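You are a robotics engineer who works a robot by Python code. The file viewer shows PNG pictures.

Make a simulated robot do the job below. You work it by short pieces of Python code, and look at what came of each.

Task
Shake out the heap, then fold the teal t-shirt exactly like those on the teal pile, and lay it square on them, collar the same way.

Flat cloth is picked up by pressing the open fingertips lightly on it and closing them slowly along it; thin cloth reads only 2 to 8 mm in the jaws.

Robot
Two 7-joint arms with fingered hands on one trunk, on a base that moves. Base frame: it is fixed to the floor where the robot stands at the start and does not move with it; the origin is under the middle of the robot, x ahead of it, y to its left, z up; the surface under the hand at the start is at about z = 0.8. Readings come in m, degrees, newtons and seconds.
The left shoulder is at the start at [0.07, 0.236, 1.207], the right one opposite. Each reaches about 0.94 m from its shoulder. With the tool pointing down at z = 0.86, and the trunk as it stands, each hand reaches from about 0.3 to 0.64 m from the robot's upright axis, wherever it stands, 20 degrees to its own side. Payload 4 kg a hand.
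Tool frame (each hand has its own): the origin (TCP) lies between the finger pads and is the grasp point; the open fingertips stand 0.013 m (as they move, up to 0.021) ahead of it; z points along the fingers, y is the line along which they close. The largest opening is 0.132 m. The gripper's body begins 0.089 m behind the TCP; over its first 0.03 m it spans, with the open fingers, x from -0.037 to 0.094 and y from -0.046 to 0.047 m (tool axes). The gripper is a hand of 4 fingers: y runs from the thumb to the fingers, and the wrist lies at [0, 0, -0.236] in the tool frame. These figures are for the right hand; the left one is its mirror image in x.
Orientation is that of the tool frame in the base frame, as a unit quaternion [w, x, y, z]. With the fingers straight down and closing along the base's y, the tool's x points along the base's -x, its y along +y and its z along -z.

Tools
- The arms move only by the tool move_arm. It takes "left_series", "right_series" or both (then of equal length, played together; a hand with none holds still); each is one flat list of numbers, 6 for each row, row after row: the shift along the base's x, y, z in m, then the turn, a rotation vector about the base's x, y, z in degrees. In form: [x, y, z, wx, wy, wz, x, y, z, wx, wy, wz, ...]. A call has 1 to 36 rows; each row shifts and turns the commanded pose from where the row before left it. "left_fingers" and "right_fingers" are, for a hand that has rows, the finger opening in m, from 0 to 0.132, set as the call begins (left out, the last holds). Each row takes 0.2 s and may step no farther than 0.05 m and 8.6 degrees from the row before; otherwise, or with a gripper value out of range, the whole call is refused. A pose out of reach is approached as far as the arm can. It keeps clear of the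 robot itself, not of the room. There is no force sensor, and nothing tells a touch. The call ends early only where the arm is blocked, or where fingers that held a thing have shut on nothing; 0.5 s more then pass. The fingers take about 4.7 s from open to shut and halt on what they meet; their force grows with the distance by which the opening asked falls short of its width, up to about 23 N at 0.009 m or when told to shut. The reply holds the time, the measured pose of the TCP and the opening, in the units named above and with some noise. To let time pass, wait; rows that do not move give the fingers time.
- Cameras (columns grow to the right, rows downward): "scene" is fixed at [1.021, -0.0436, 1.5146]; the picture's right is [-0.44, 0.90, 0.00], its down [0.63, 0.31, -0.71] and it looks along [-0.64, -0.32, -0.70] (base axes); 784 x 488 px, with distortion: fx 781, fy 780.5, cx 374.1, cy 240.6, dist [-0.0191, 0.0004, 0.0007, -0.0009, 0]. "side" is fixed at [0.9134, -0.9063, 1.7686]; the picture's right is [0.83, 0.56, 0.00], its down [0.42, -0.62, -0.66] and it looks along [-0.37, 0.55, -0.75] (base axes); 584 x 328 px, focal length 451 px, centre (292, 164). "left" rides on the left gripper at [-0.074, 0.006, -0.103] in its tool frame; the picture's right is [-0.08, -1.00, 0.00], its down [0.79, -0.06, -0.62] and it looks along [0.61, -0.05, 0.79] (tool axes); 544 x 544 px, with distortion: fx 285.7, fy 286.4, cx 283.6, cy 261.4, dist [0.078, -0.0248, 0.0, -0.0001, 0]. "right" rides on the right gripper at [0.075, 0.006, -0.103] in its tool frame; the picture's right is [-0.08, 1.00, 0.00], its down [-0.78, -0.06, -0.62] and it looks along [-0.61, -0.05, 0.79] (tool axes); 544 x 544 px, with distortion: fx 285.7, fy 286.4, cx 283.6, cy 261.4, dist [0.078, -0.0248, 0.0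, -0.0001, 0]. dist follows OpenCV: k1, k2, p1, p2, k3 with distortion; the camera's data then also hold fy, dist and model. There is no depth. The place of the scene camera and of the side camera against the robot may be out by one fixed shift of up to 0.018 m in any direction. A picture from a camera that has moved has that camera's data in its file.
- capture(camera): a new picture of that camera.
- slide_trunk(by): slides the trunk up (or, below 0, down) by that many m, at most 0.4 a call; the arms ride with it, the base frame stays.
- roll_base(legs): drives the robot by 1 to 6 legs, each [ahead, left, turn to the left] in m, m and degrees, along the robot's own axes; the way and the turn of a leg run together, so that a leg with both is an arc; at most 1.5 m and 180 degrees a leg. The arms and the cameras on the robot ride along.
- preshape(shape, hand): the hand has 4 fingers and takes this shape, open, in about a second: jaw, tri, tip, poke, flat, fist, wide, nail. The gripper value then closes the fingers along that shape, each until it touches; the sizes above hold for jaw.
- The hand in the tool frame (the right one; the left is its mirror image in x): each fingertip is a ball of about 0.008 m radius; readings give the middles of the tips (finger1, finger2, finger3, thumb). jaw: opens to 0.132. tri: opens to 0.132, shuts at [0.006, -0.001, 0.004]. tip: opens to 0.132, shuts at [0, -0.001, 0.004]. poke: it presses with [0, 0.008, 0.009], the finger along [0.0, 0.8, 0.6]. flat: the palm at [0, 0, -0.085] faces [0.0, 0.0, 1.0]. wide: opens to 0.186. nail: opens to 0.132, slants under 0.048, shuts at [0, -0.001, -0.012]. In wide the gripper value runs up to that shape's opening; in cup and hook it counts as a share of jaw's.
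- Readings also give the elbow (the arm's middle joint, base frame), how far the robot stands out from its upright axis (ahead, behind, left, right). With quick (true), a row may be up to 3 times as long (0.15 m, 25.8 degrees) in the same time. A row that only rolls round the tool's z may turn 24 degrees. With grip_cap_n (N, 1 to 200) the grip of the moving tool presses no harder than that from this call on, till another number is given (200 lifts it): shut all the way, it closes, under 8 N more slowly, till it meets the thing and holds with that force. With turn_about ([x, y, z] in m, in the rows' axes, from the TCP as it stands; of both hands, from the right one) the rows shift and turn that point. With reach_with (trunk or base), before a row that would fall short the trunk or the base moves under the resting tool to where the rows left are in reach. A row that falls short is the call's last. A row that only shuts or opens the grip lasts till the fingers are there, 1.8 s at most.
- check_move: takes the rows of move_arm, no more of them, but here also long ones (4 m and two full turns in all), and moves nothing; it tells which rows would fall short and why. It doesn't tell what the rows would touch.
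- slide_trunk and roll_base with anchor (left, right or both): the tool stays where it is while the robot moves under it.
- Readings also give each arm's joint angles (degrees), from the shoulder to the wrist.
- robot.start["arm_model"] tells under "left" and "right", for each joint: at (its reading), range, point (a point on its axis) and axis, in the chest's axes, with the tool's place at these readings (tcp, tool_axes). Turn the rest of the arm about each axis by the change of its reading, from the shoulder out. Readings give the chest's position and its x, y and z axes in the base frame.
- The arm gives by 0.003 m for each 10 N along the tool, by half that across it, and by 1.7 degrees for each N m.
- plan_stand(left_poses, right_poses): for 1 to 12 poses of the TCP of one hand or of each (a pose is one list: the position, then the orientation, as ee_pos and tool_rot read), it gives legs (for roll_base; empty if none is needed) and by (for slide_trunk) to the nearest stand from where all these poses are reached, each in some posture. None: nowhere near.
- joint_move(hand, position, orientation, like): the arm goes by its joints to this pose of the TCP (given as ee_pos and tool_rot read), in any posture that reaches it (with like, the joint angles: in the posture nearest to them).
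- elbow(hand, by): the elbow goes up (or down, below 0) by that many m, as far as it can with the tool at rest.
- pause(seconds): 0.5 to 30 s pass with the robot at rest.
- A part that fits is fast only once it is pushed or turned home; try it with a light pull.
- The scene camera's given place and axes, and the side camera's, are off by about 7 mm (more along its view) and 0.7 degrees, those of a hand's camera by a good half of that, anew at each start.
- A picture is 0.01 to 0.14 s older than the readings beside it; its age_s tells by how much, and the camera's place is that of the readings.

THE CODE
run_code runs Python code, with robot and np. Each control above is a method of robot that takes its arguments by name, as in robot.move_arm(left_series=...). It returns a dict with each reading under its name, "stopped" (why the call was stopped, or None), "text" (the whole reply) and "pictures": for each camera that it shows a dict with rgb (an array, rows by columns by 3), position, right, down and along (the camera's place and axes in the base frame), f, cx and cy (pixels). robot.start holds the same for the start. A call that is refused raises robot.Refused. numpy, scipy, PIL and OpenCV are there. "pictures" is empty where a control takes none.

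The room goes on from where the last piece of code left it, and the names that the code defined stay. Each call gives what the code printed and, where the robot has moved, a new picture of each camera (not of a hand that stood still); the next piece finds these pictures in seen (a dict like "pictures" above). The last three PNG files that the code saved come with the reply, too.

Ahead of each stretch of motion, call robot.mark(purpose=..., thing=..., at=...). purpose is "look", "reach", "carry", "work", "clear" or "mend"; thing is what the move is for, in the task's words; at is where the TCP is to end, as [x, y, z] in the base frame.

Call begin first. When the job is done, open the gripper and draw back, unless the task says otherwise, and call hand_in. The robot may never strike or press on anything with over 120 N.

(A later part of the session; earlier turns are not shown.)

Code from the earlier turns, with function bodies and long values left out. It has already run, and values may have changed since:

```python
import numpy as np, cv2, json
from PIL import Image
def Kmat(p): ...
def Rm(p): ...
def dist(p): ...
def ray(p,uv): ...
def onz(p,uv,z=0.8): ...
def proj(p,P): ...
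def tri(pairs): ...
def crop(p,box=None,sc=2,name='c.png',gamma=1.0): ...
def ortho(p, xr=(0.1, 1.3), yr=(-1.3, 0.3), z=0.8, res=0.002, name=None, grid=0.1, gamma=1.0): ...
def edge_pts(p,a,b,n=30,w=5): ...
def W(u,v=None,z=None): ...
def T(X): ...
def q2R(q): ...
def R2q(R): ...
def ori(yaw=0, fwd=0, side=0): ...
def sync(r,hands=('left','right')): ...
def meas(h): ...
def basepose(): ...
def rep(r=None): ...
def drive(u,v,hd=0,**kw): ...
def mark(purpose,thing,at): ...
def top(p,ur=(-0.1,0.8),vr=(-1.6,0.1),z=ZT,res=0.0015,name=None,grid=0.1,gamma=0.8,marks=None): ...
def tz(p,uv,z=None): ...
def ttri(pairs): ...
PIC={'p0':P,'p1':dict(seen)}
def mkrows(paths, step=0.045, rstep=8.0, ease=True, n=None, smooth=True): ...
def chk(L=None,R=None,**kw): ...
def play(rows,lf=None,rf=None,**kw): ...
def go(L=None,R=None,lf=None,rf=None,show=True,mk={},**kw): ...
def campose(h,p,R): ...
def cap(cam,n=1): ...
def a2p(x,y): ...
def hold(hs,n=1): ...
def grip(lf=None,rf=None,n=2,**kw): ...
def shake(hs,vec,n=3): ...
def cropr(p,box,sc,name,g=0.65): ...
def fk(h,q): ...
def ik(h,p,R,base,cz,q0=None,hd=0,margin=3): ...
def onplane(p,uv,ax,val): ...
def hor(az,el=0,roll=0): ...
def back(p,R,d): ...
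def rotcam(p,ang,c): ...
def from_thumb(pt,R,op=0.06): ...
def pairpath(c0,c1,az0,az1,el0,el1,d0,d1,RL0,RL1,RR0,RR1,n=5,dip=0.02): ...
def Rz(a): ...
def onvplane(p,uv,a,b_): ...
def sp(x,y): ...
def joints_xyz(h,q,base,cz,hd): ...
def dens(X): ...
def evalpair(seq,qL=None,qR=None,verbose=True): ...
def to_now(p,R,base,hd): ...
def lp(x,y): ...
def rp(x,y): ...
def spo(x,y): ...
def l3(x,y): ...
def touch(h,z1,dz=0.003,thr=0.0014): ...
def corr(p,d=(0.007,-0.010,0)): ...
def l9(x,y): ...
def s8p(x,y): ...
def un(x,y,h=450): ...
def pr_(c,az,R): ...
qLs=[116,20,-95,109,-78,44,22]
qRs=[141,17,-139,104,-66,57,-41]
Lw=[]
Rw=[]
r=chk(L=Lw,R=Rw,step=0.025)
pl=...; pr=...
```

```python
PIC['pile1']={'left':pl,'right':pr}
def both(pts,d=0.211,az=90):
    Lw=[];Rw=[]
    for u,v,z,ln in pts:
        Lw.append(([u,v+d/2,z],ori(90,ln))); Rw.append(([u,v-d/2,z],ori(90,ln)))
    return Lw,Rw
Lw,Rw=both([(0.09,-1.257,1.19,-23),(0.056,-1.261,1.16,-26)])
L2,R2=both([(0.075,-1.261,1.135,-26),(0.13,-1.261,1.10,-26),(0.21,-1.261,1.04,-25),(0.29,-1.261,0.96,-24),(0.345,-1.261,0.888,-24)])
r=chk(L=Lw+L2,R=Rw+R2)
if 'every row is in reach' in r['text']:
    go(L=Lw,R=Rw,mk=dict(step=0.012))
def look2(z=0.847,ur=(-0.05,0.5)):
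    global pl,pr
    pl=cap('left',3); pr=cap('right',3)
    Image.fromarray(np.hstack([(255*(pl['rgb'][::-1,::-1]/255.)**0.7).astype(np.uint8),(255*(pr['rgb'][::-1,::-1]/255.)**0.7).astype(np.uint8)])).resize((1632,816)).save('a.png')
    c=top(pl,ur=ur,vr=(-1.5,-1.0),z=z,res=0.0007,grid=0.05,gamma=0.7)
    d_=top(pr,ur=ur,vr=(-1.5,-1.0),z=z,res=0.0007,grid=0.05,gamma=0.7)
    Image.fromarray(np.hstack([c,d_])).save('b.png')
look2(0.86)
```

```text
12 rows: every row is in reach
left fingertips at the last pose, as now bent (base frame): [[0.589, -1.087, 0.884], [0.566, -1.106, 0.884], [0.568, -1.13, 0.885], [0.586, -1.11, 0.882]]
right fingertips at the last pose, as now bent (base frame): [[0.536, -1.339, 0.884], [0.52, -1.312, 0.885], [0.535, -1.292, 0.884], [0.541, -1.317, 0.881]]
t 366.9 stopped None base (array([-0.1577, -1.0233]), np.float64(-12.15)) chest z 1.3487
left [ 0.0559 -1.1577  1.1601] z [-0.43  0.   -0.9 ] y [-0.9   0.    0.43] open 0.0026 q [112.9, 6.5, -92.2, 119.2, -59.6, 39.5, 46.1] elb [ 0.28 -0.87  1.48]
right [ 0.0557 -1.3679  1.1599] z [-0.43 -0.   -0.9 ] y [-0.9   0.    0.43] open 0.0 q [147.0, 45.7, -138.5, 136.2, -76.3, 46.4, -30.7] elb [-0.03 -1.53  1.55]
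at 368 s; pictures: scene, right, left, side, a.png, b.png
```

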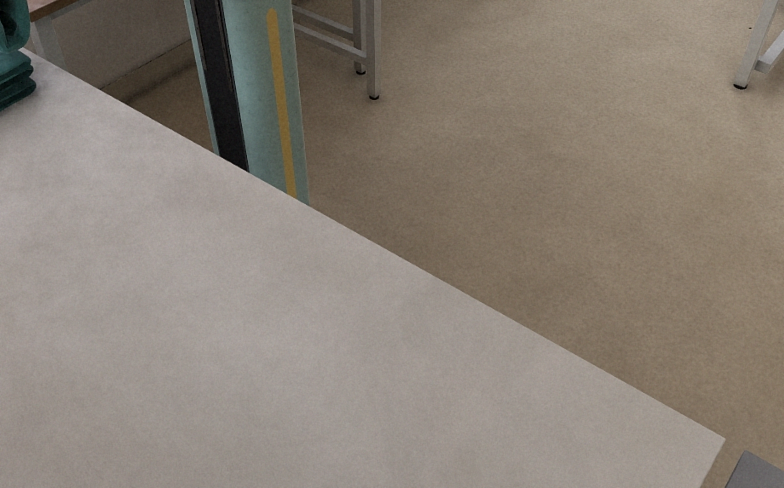

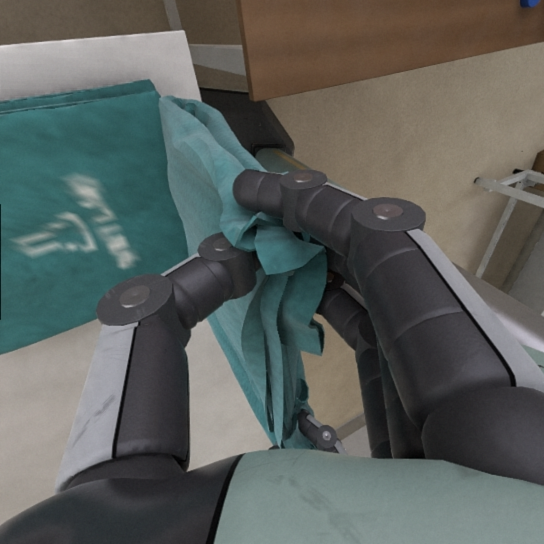

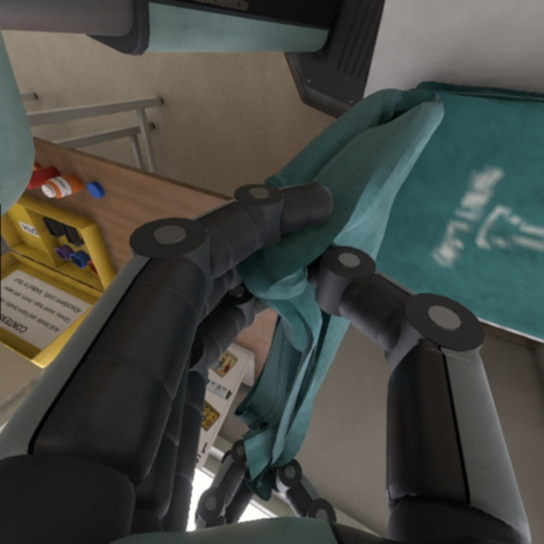

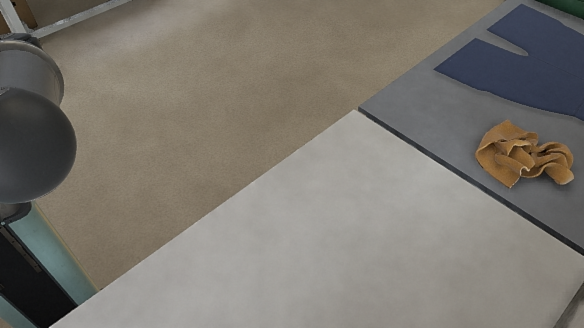

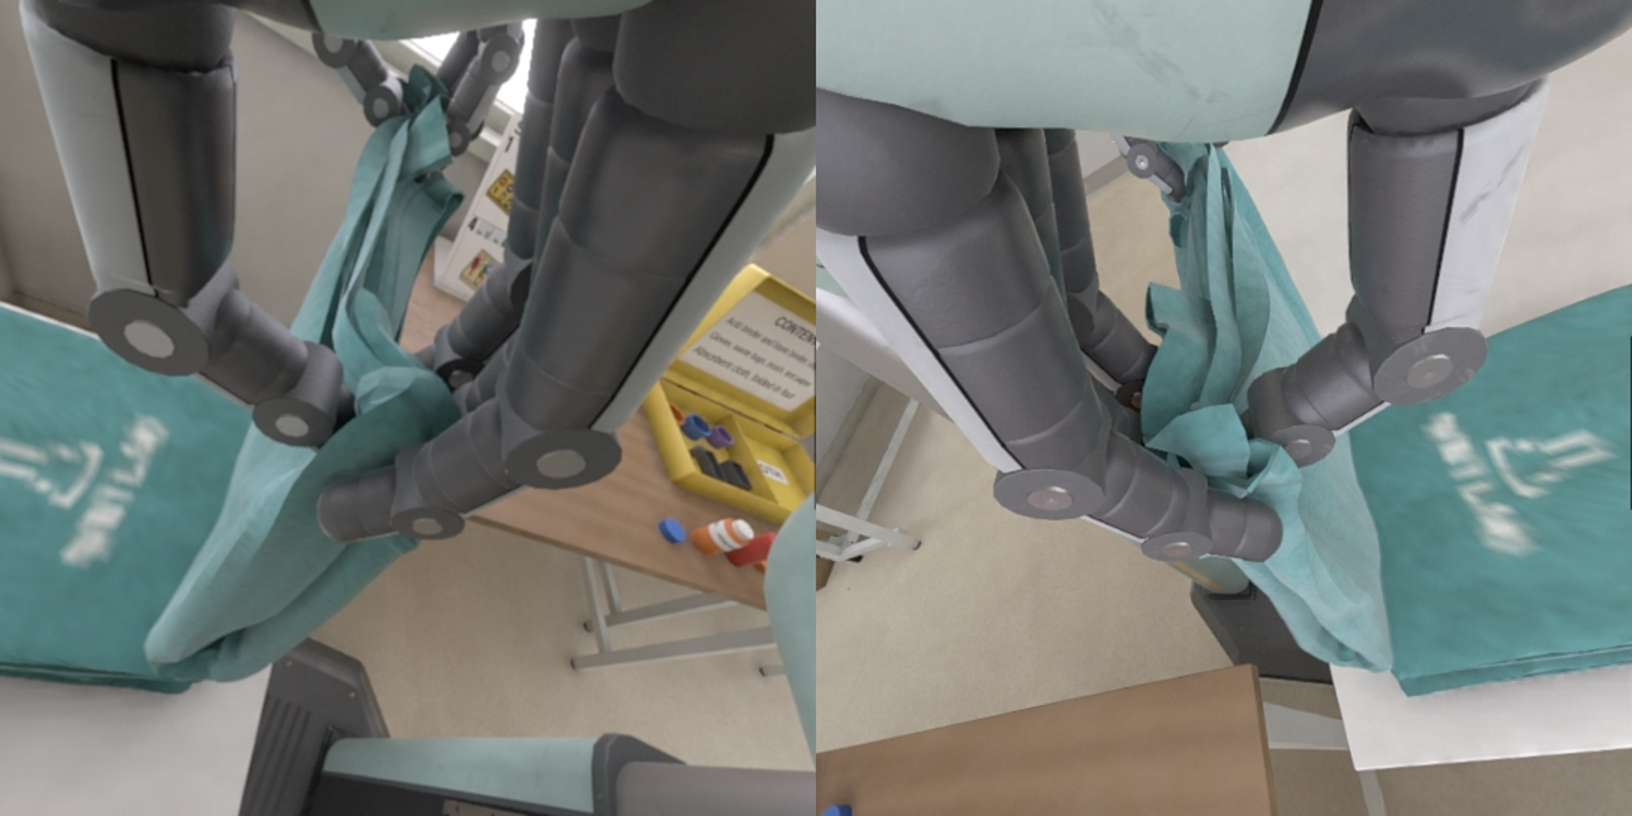

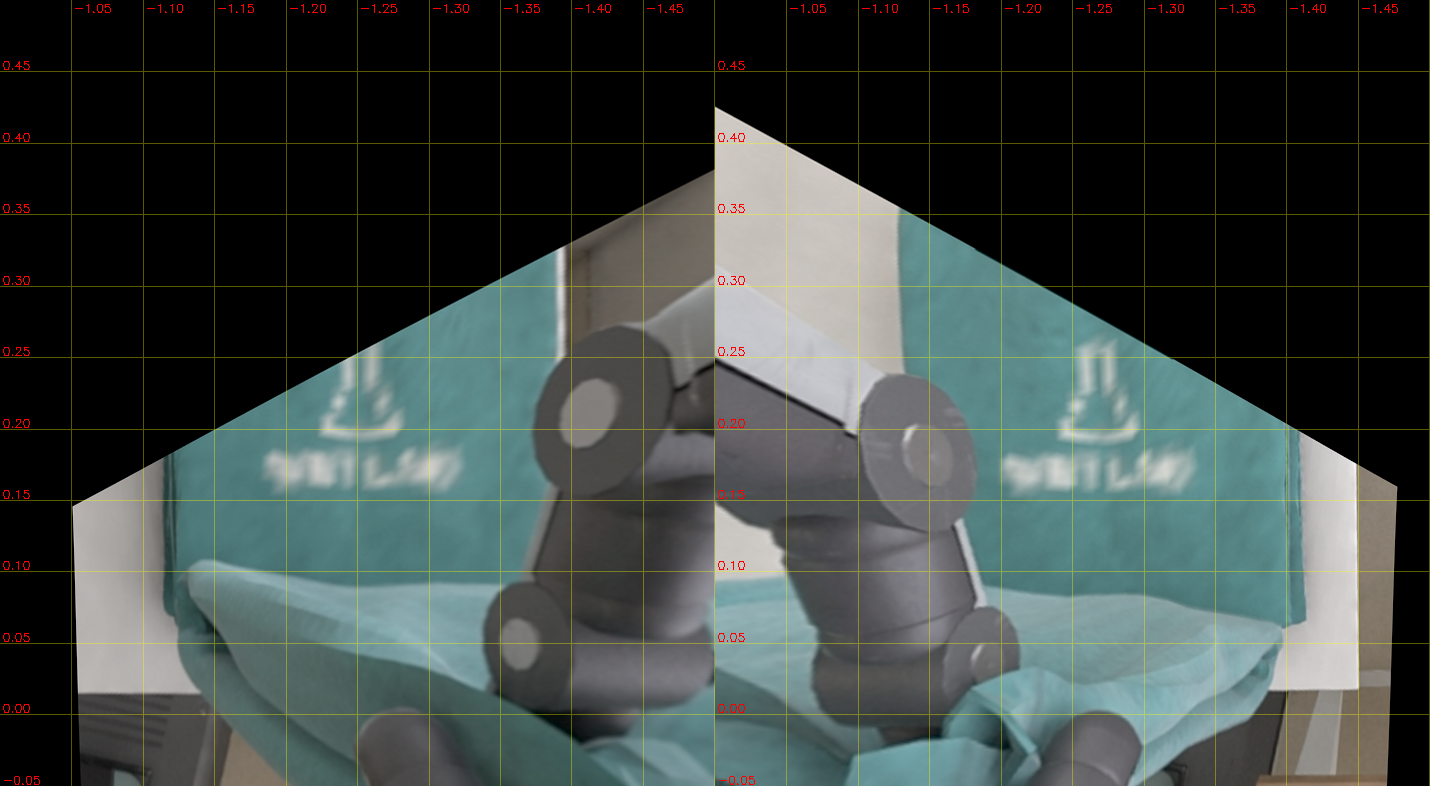

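```python
Lw=[([0.054,-1.155,1.15],ori(90,-26)),([0.062,-1.155,1.135],ori(90,-26)),([0.10,-1.155,1.11],ori(90,-26)),([0.16,-1.155,1.07],ori(90,-25)),([0.21,-1.155,1.025],ori(90,-25))]
Rw=[([0.074,-1.365,1.152],ori(90,-26)),([0.08,-1.365,1.137],ori(90,-26)),([0.11,-1.365,1.11],ori(90,-26)),([0.163,-1.366,1.07],ori(90,-25)),([0.21,-1.366,1.025],ori(90,-25))]
go(L=Lw,R=Rw,mk=dict(step=0.018))
look2(0.86)
ps=cap('scene',4); crop(ps,(0,0,100,130),6,'c.png',0.6)
```

```text
t 373.8 stopped None base (array([-0.1577, -1.0233]), np.float64(-12.15)) chest z 1.3488
left [ 0.2098 -1.1577  1.0243] z [-0.43  0.01 -0.9 ] y [-0.9   0.    0.43] open 0.0026 q [105.2, 4.3, -115.5, 95.5, -57.9, 37.1, 15.4] elb [ 0.29 -0.88  1.43]
right [ 0.2104 -1.3674  1.0244] z [-0.42 -0.   -0.91] y [-0.91 -0.    0.42] open 0.0 q [115.2, 29.5, -135.4, 101.4, -71.5, 35.0, -42.1] elb [ 0.11 -1.48  1.46]
at 377 s; pictures: scene, right, left, side, a.png, b.png, c.png
```

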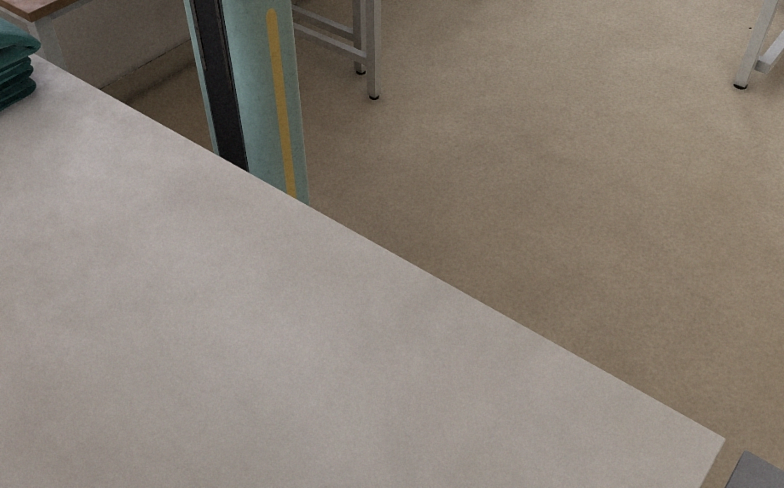

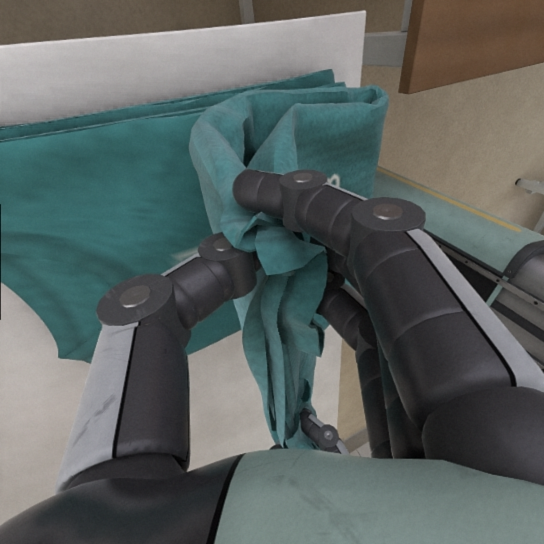

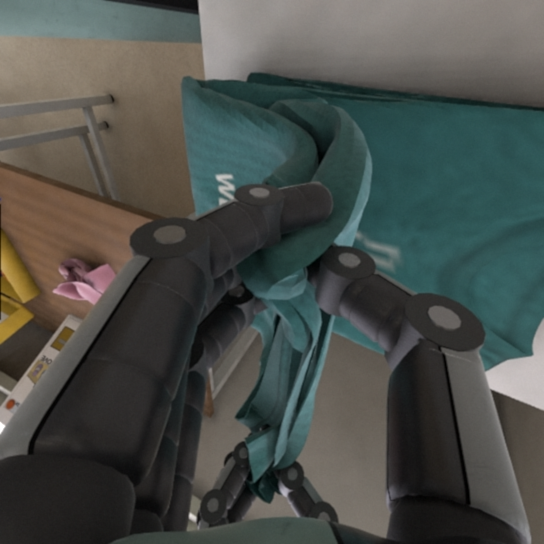

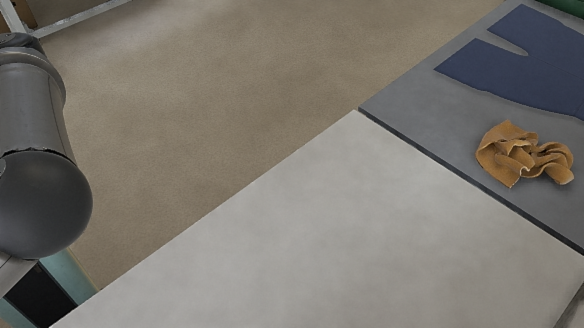

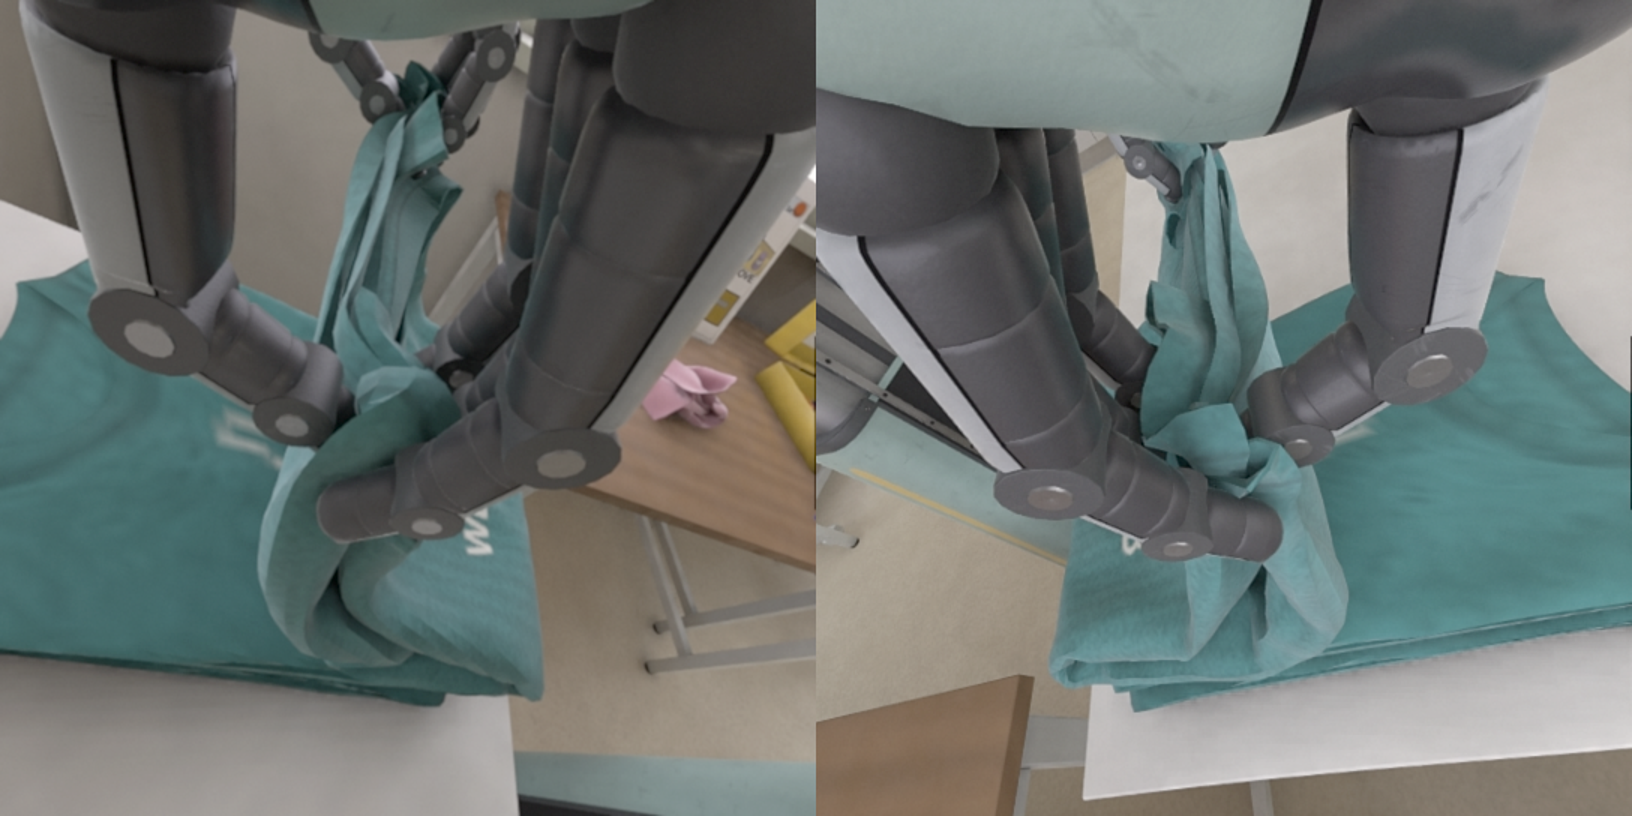

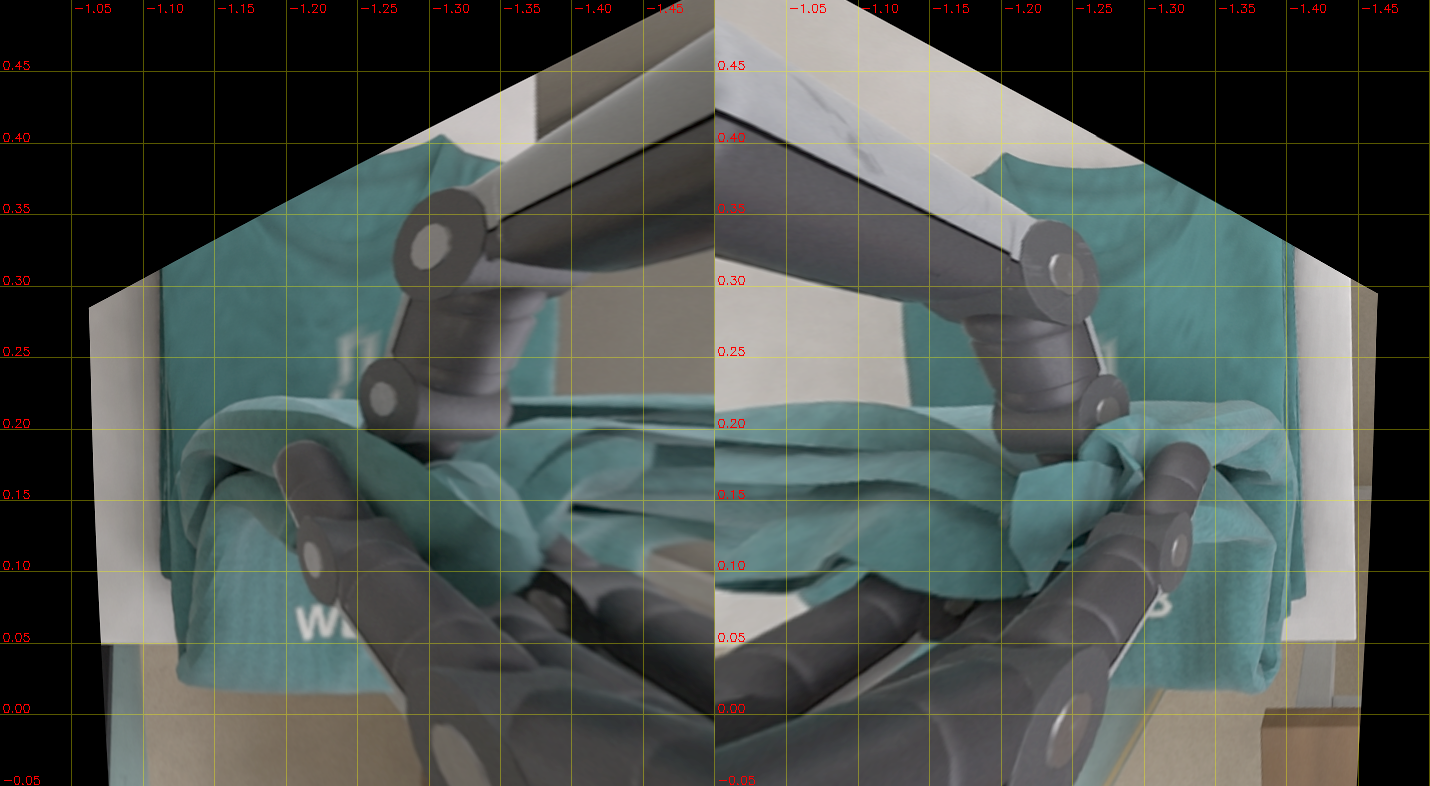

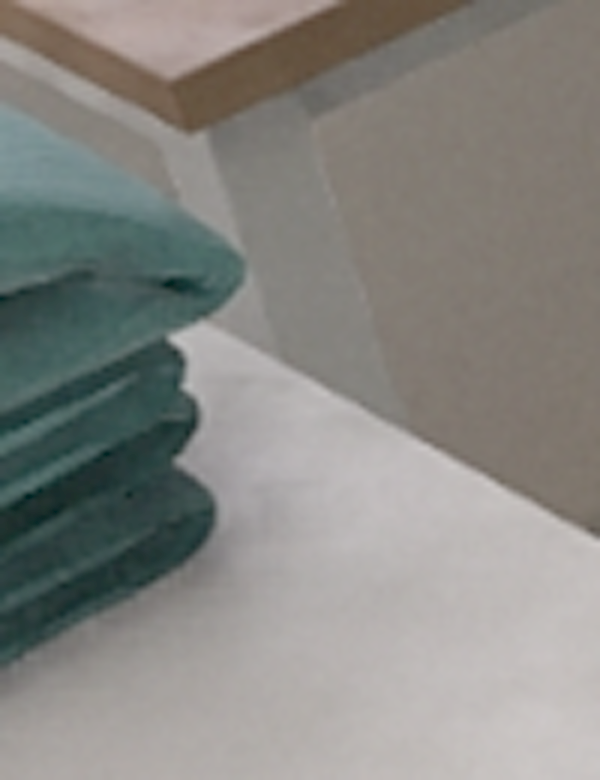

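```python
Lw,Rw=both([(0.255,-1.26,1.012,-25),(0.295,-1.26,0.985,-25),(0.32,-1.26,0.95,-25)])
go(L=Lw,R=Rw,mk=dict(step=0.015))
look2(0.86)
ps=cap('scene',4); crop(ps,(0,0,100,130),6,'c.png',0.6)
```

```text
t 380.2 stopped None base (array([-0.1577, -1.0233]), np.float64(-12.15)) chest z 1.3472
left [ 0.32   -1.157   0.9492] z [-0.42  0.01 -0.91] y [-0.91  0.01  0.42] open 0.0026 q [98.2, -4.9, -130.2, 66.3, -56.0, 47.8, -3.5] elb [ 0.28 -0.94  1.38]
right [ 0.3202 -1.3668  0.9488] z [-0.42 -0.   -0.91] y [-0.91 -0.    0.42] open 0.0 q [99.5, 11.0, -140.7, 63.6, -71.5, 44.5, -57.5] elb [ 0.19 -1.39  1.38]
at 381 s; pictures: scene, right, left, side, a.png, b.png, c.png
```

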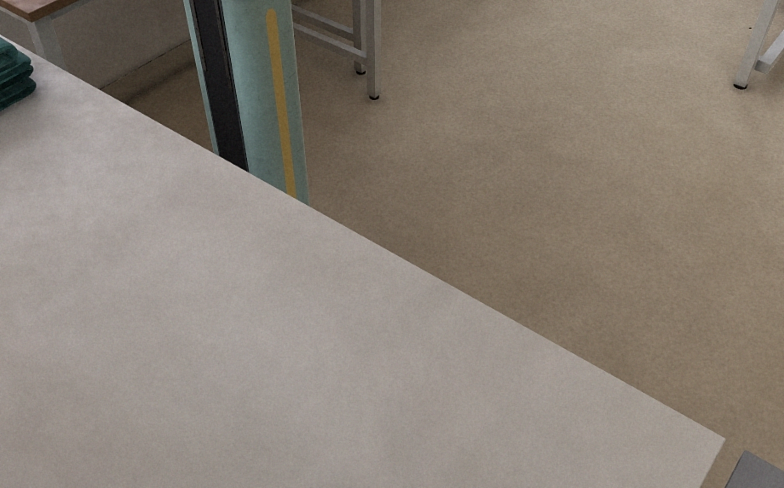

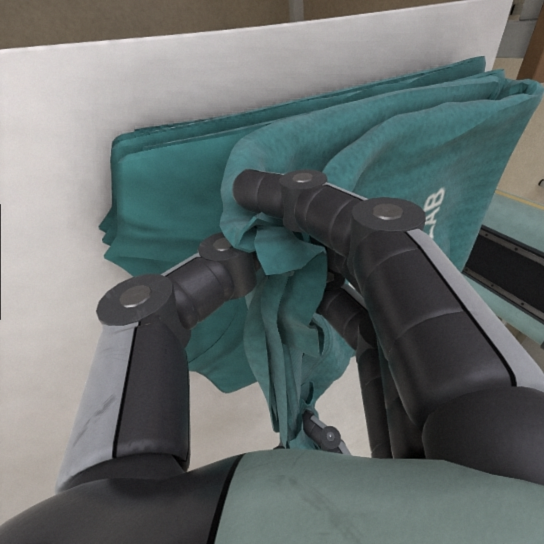

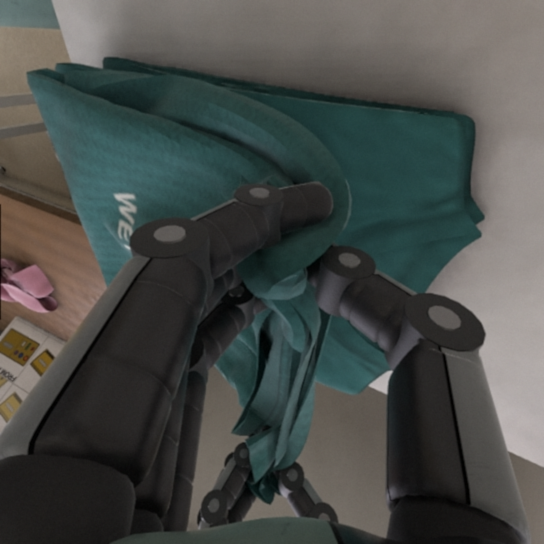

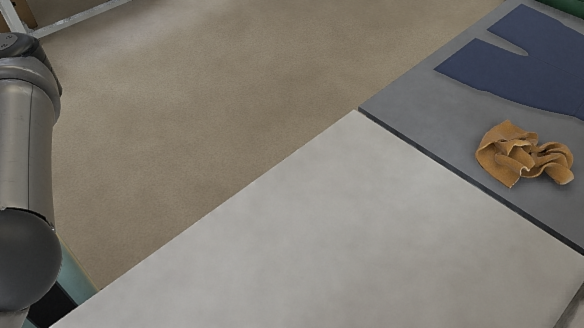

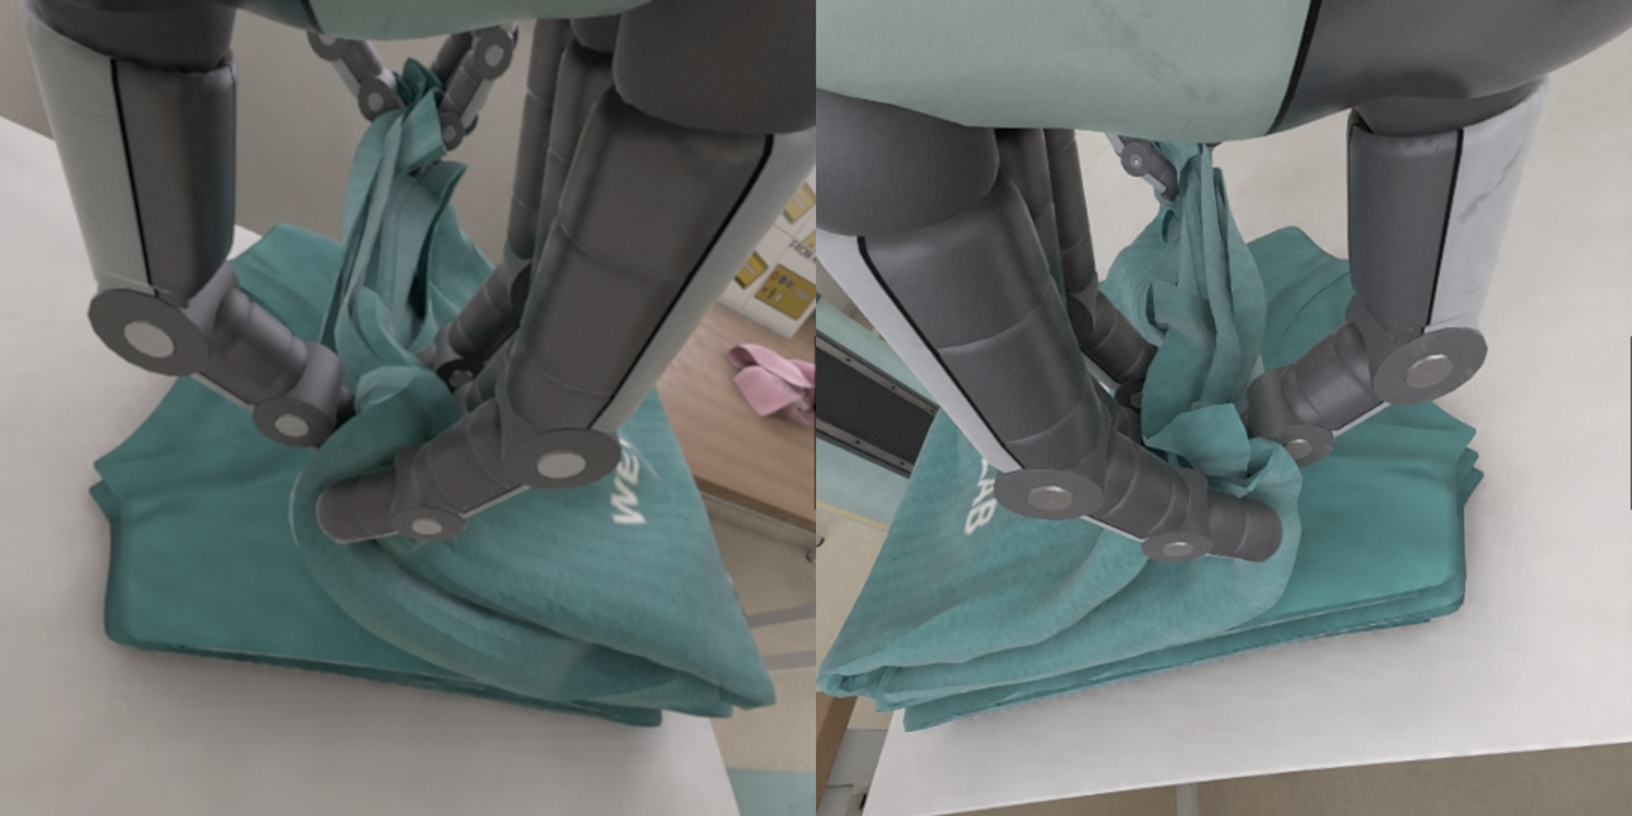

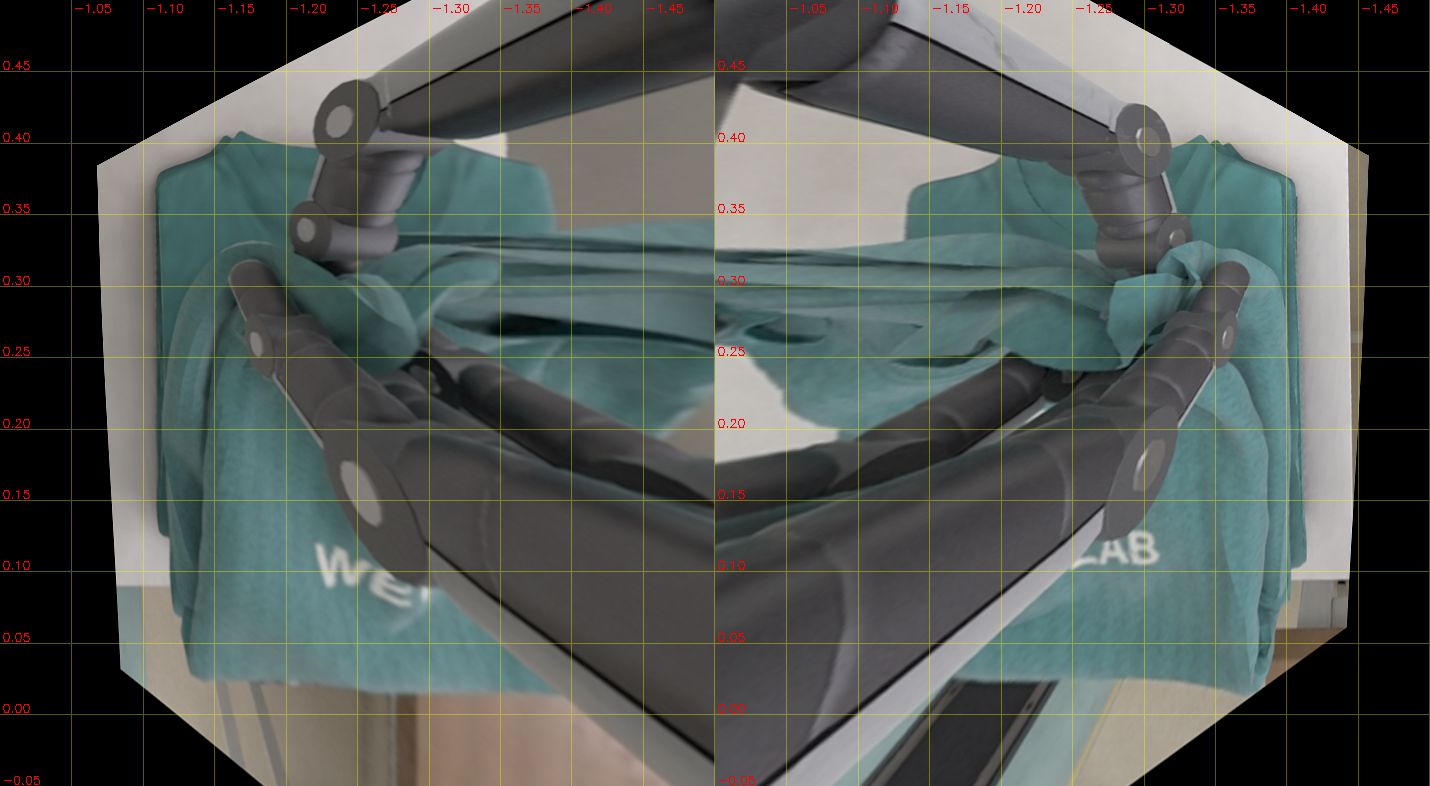

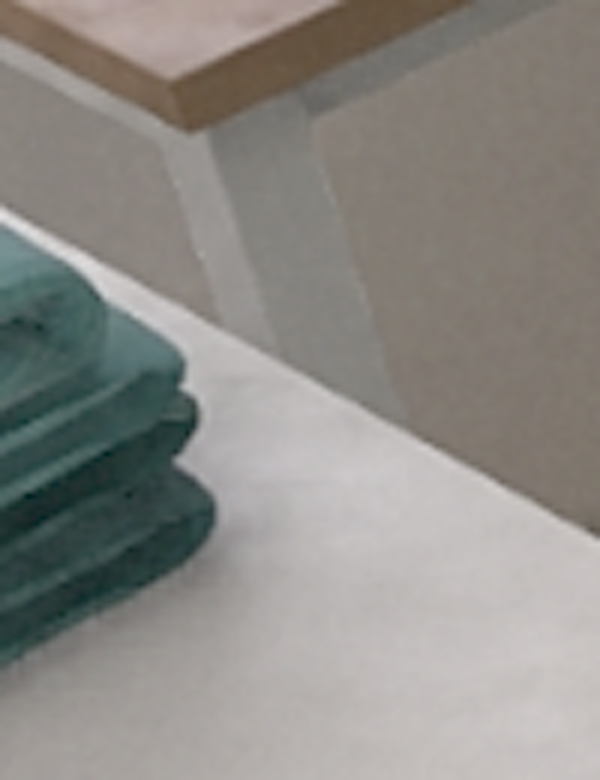

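```python
print('fold L',ttri([(corr(ps),(17.3,52.5)),(pl,(27,73))]))
print('pile top L',ttri([(corr(ps),(30.3,60.5)),(pl,(55,65))]))
print('pile bottom L',ttri([(corr(ps),(35.5,86)),(pl,(104,59))]))
crop(pl,(0,30,200,180),6,'a.png',0.6); crop(pr,(380,30,544,180),6,'b.png',0.6)
print(T(pl['position']),T(pr['position']))
```

```text
fold L (array([ 0.0734, -1.1244,  0.8802]), array([0.0037, 0.0037]))
pile top L (array([ 0.06  , -1.1229,  0.8543]), array([0.0012, 0.0012]))
pile bottom L (array([ 0.0683, -1.1182,  0.813 ]), array([0.0012, 0.0012]))
[ 0.3592 -1.0831  1.0451] [ 0.3587 -1.4417  1.0443]
at 381 s; pictures: a.png, b.png
```

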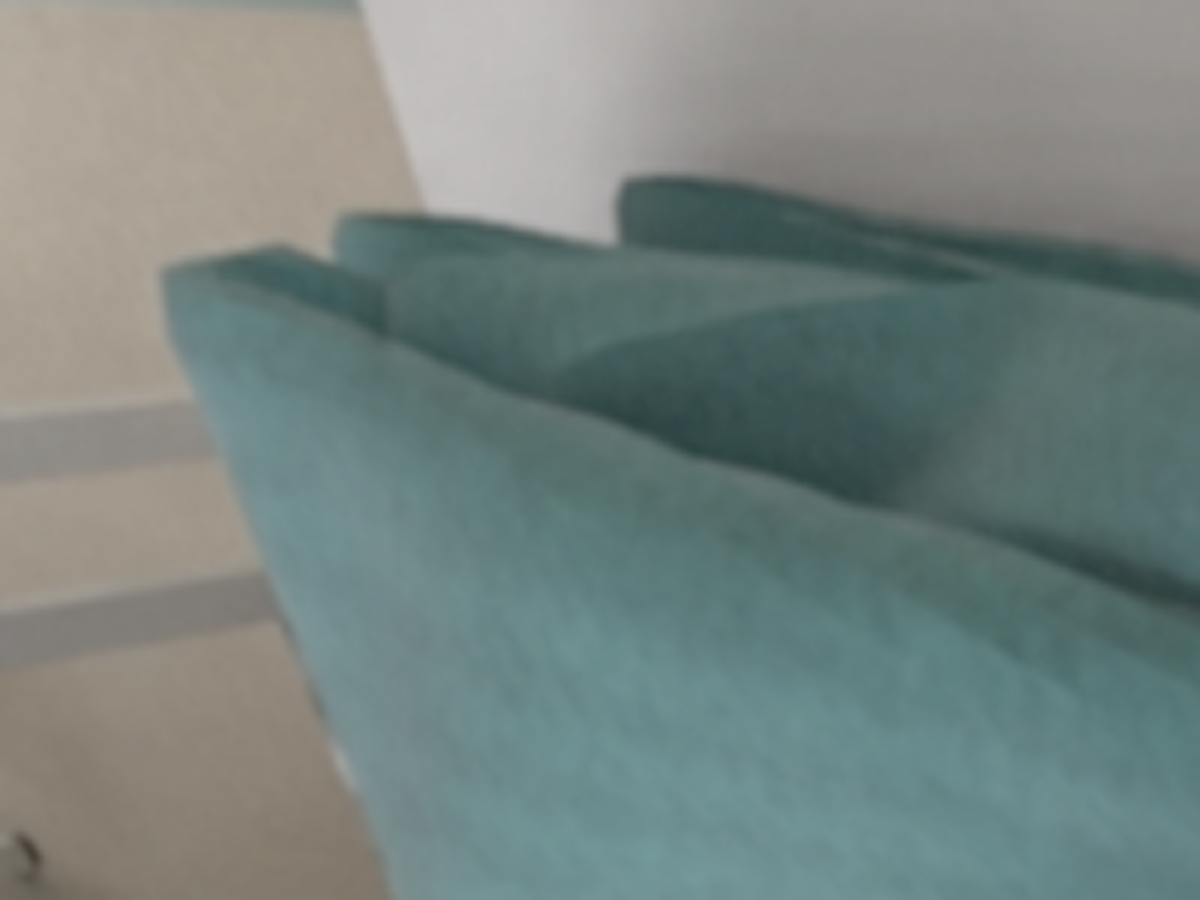

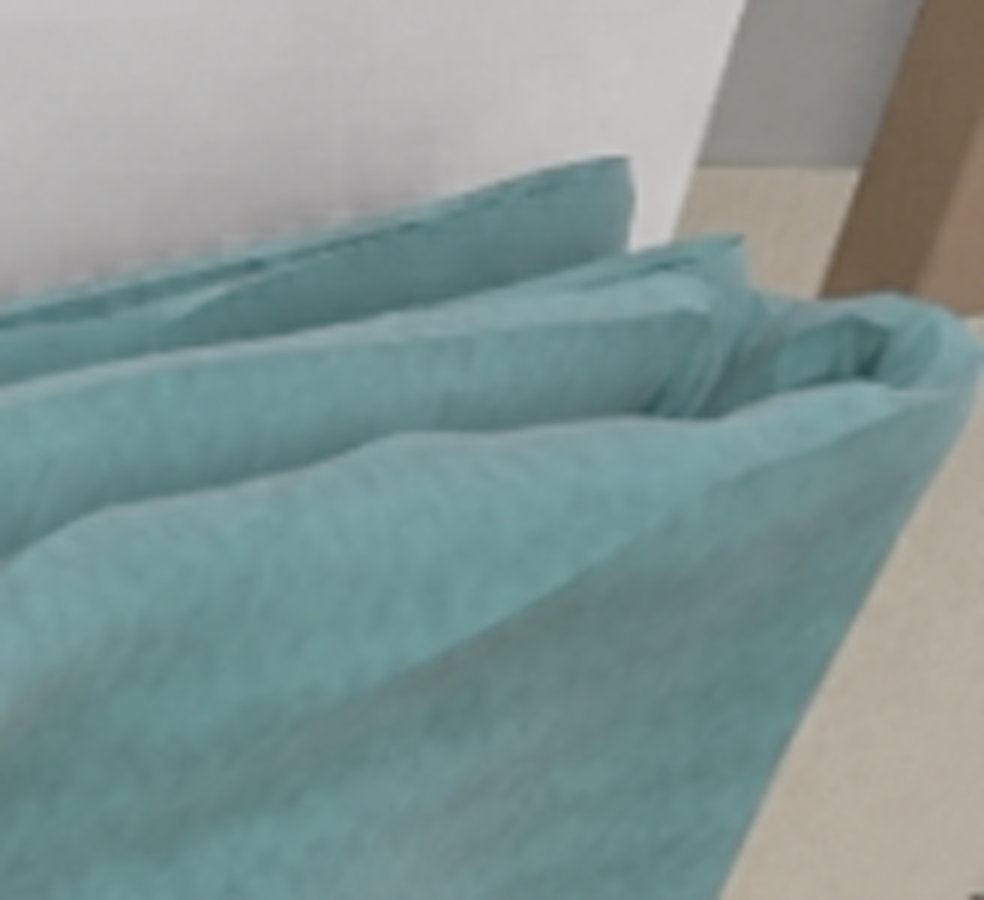

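```python
Lw=[([0.336,-1.154,0.915],ori(90,-26)),([0.348,-1.154,0.886],ori(90,-27))]
Rw=[([0.338,-1.366,0.915],ori(90,-26)),([0.353,-1.367,0.886],ori(90,-27))]
r=chk(L=Lw,R=Rw)
if 'every row is in reach' in r['text']: go(L=Lw,R=Rw,mk=dict(step=0.015))
look2(0.875)
ps=cap('scene',4); crop(ps,(0,0,100,130),6,'c.png',0.6)
```

```text
2 rows: right hand would fall short: row 2 (row 2: joint 3, 5 at its end (1 is at the shoulder); short by 0.021 m and 1.0 degrees; another posture of the arm reaches the last pose; with reach_with the robot looks for a place from which the rows are in reach)
left fingertips at the last pose, as now bent (base frame): [[0.591, -1.086, 0.881], [0.569, -1.105, 0.883], [0.57, -1.129, 0.882], [0.589, -1.109, 0.879]]
right fingertips at the last pose, as now bent (base frame): [[0.544, -1.342, 0.881], [0.528, -1.315, 0.884], [0.543, -1.294, 0.882], [0.548, -1.319, 0.879]]
at 381 s; pictures: scene, side, a.png, b.png, c.png
```

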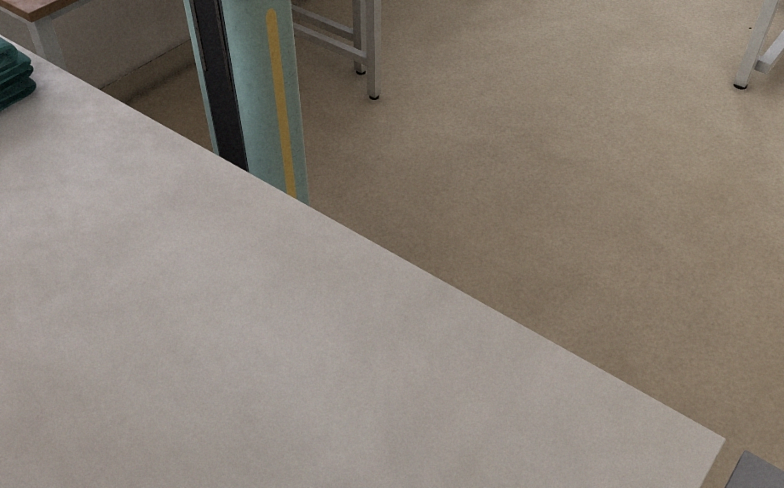

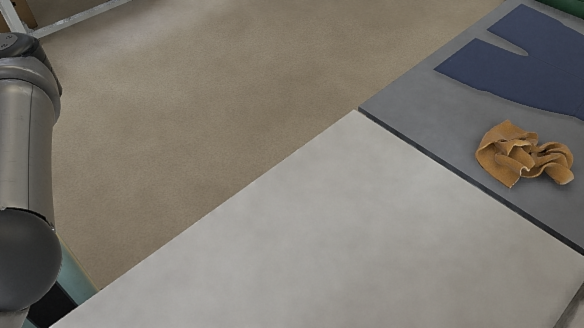

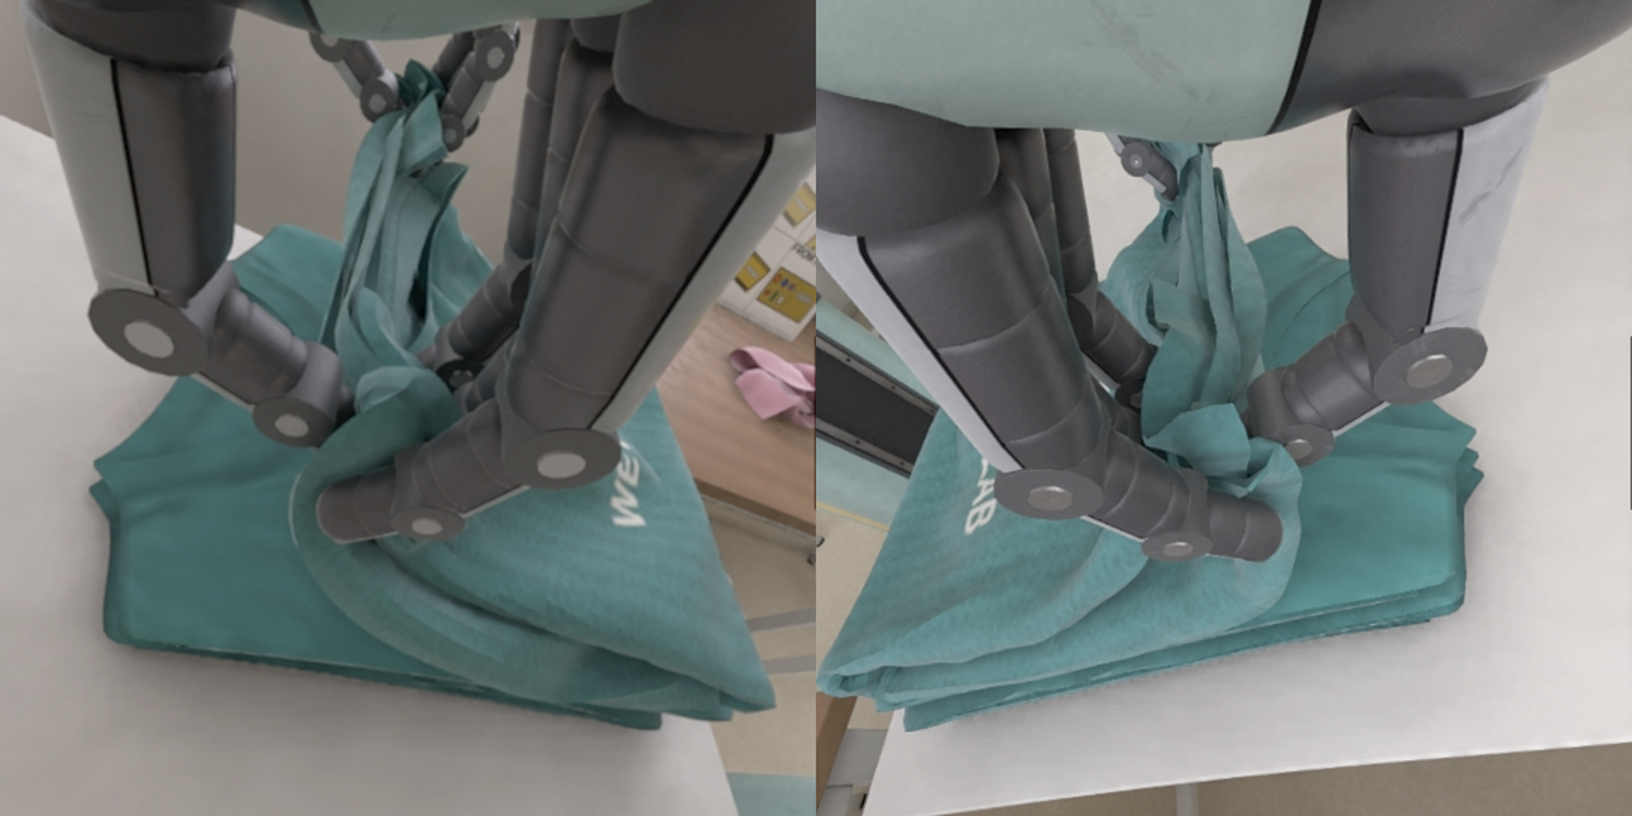

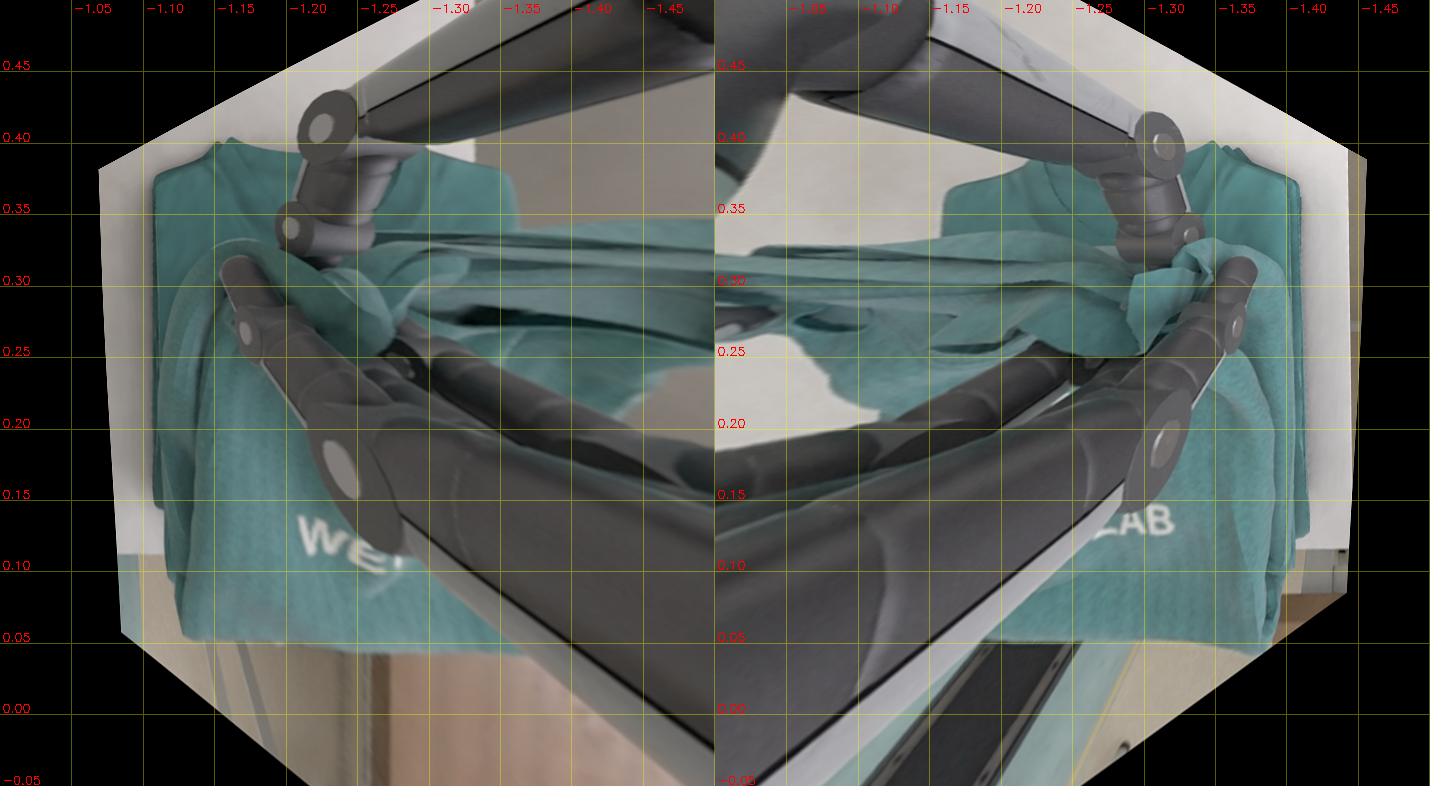

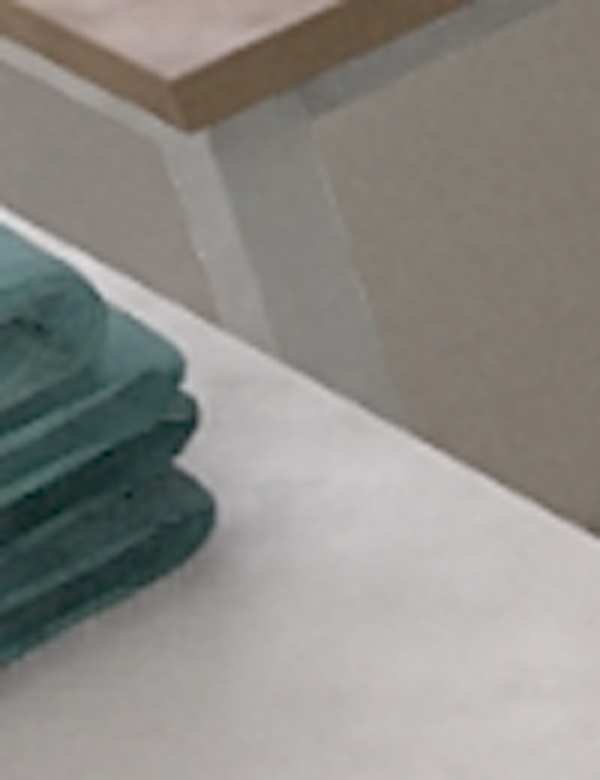

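```python
for ln in (-22,-19):
    Lw=[([0.336,-1.154,0.915],ori(90,-25)),([0.348,-1.154,0.886],ori(90,-25))]
    Rw=[([0.338,-1.366,0.915],ori(90,(ln-25)/2)),([0.353,-1.367,0.886],ori(90,ln))]
    r=chk(L=Lw,R=Rw,step=0.015)
    if 'every row is in reach' in r['text']: break
if 'every row is in reach' in r['text']: go(L=Lw,R=Rw,mk=dict(step=0.015))
look2(0.875)
ps=cap('scene',4); crop(ps,(0,0,100,130),6,'c.png',0.6)
```

```text
6 rows: every row is in reach
left fingertips at the last pose, as now bent (base frame): [[0.591, -1.087, 0.882], [0.569, -1.105, 0.882], [0.57, -1.129, 0.882], [0.589, -1.11, 0.879]]
right fingertips at the last pose, as now bent (base frame): [[0.544, -1.342, 0.882], [0.528, -1.315, 0.883], [0.543, -1.294, 0.882], [0.548, -1.319, 0.88]]
t 382.7 stopped None base (array([-0.1577, -1.0233]), np.float64(-12.15)) chest z 1.3499
left [ 0.3484 -1.1561  0.8871] z [-0.42  0.   -0.91] y [-0.91 -0.    0.42] open 0.0026 q [89.1, -11.5, -139.8, 49.0, -51.9, 53.9, -8.2] elb [ 0.27 -0.97  1.32]
right [ 0.3535 -1.3678  0.8863] z [-0.38 -0.   -0.93] y [-0.93 -0.    0.38] open 0.0 q [88.0, 4.0, -143.7, 43.7, -69.3, 46.7, -63.2] elb [ 0.2  -1.35  1.31]
at 383 s; pictures: scene, right, left, side, a.png, b.png, c.png
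```

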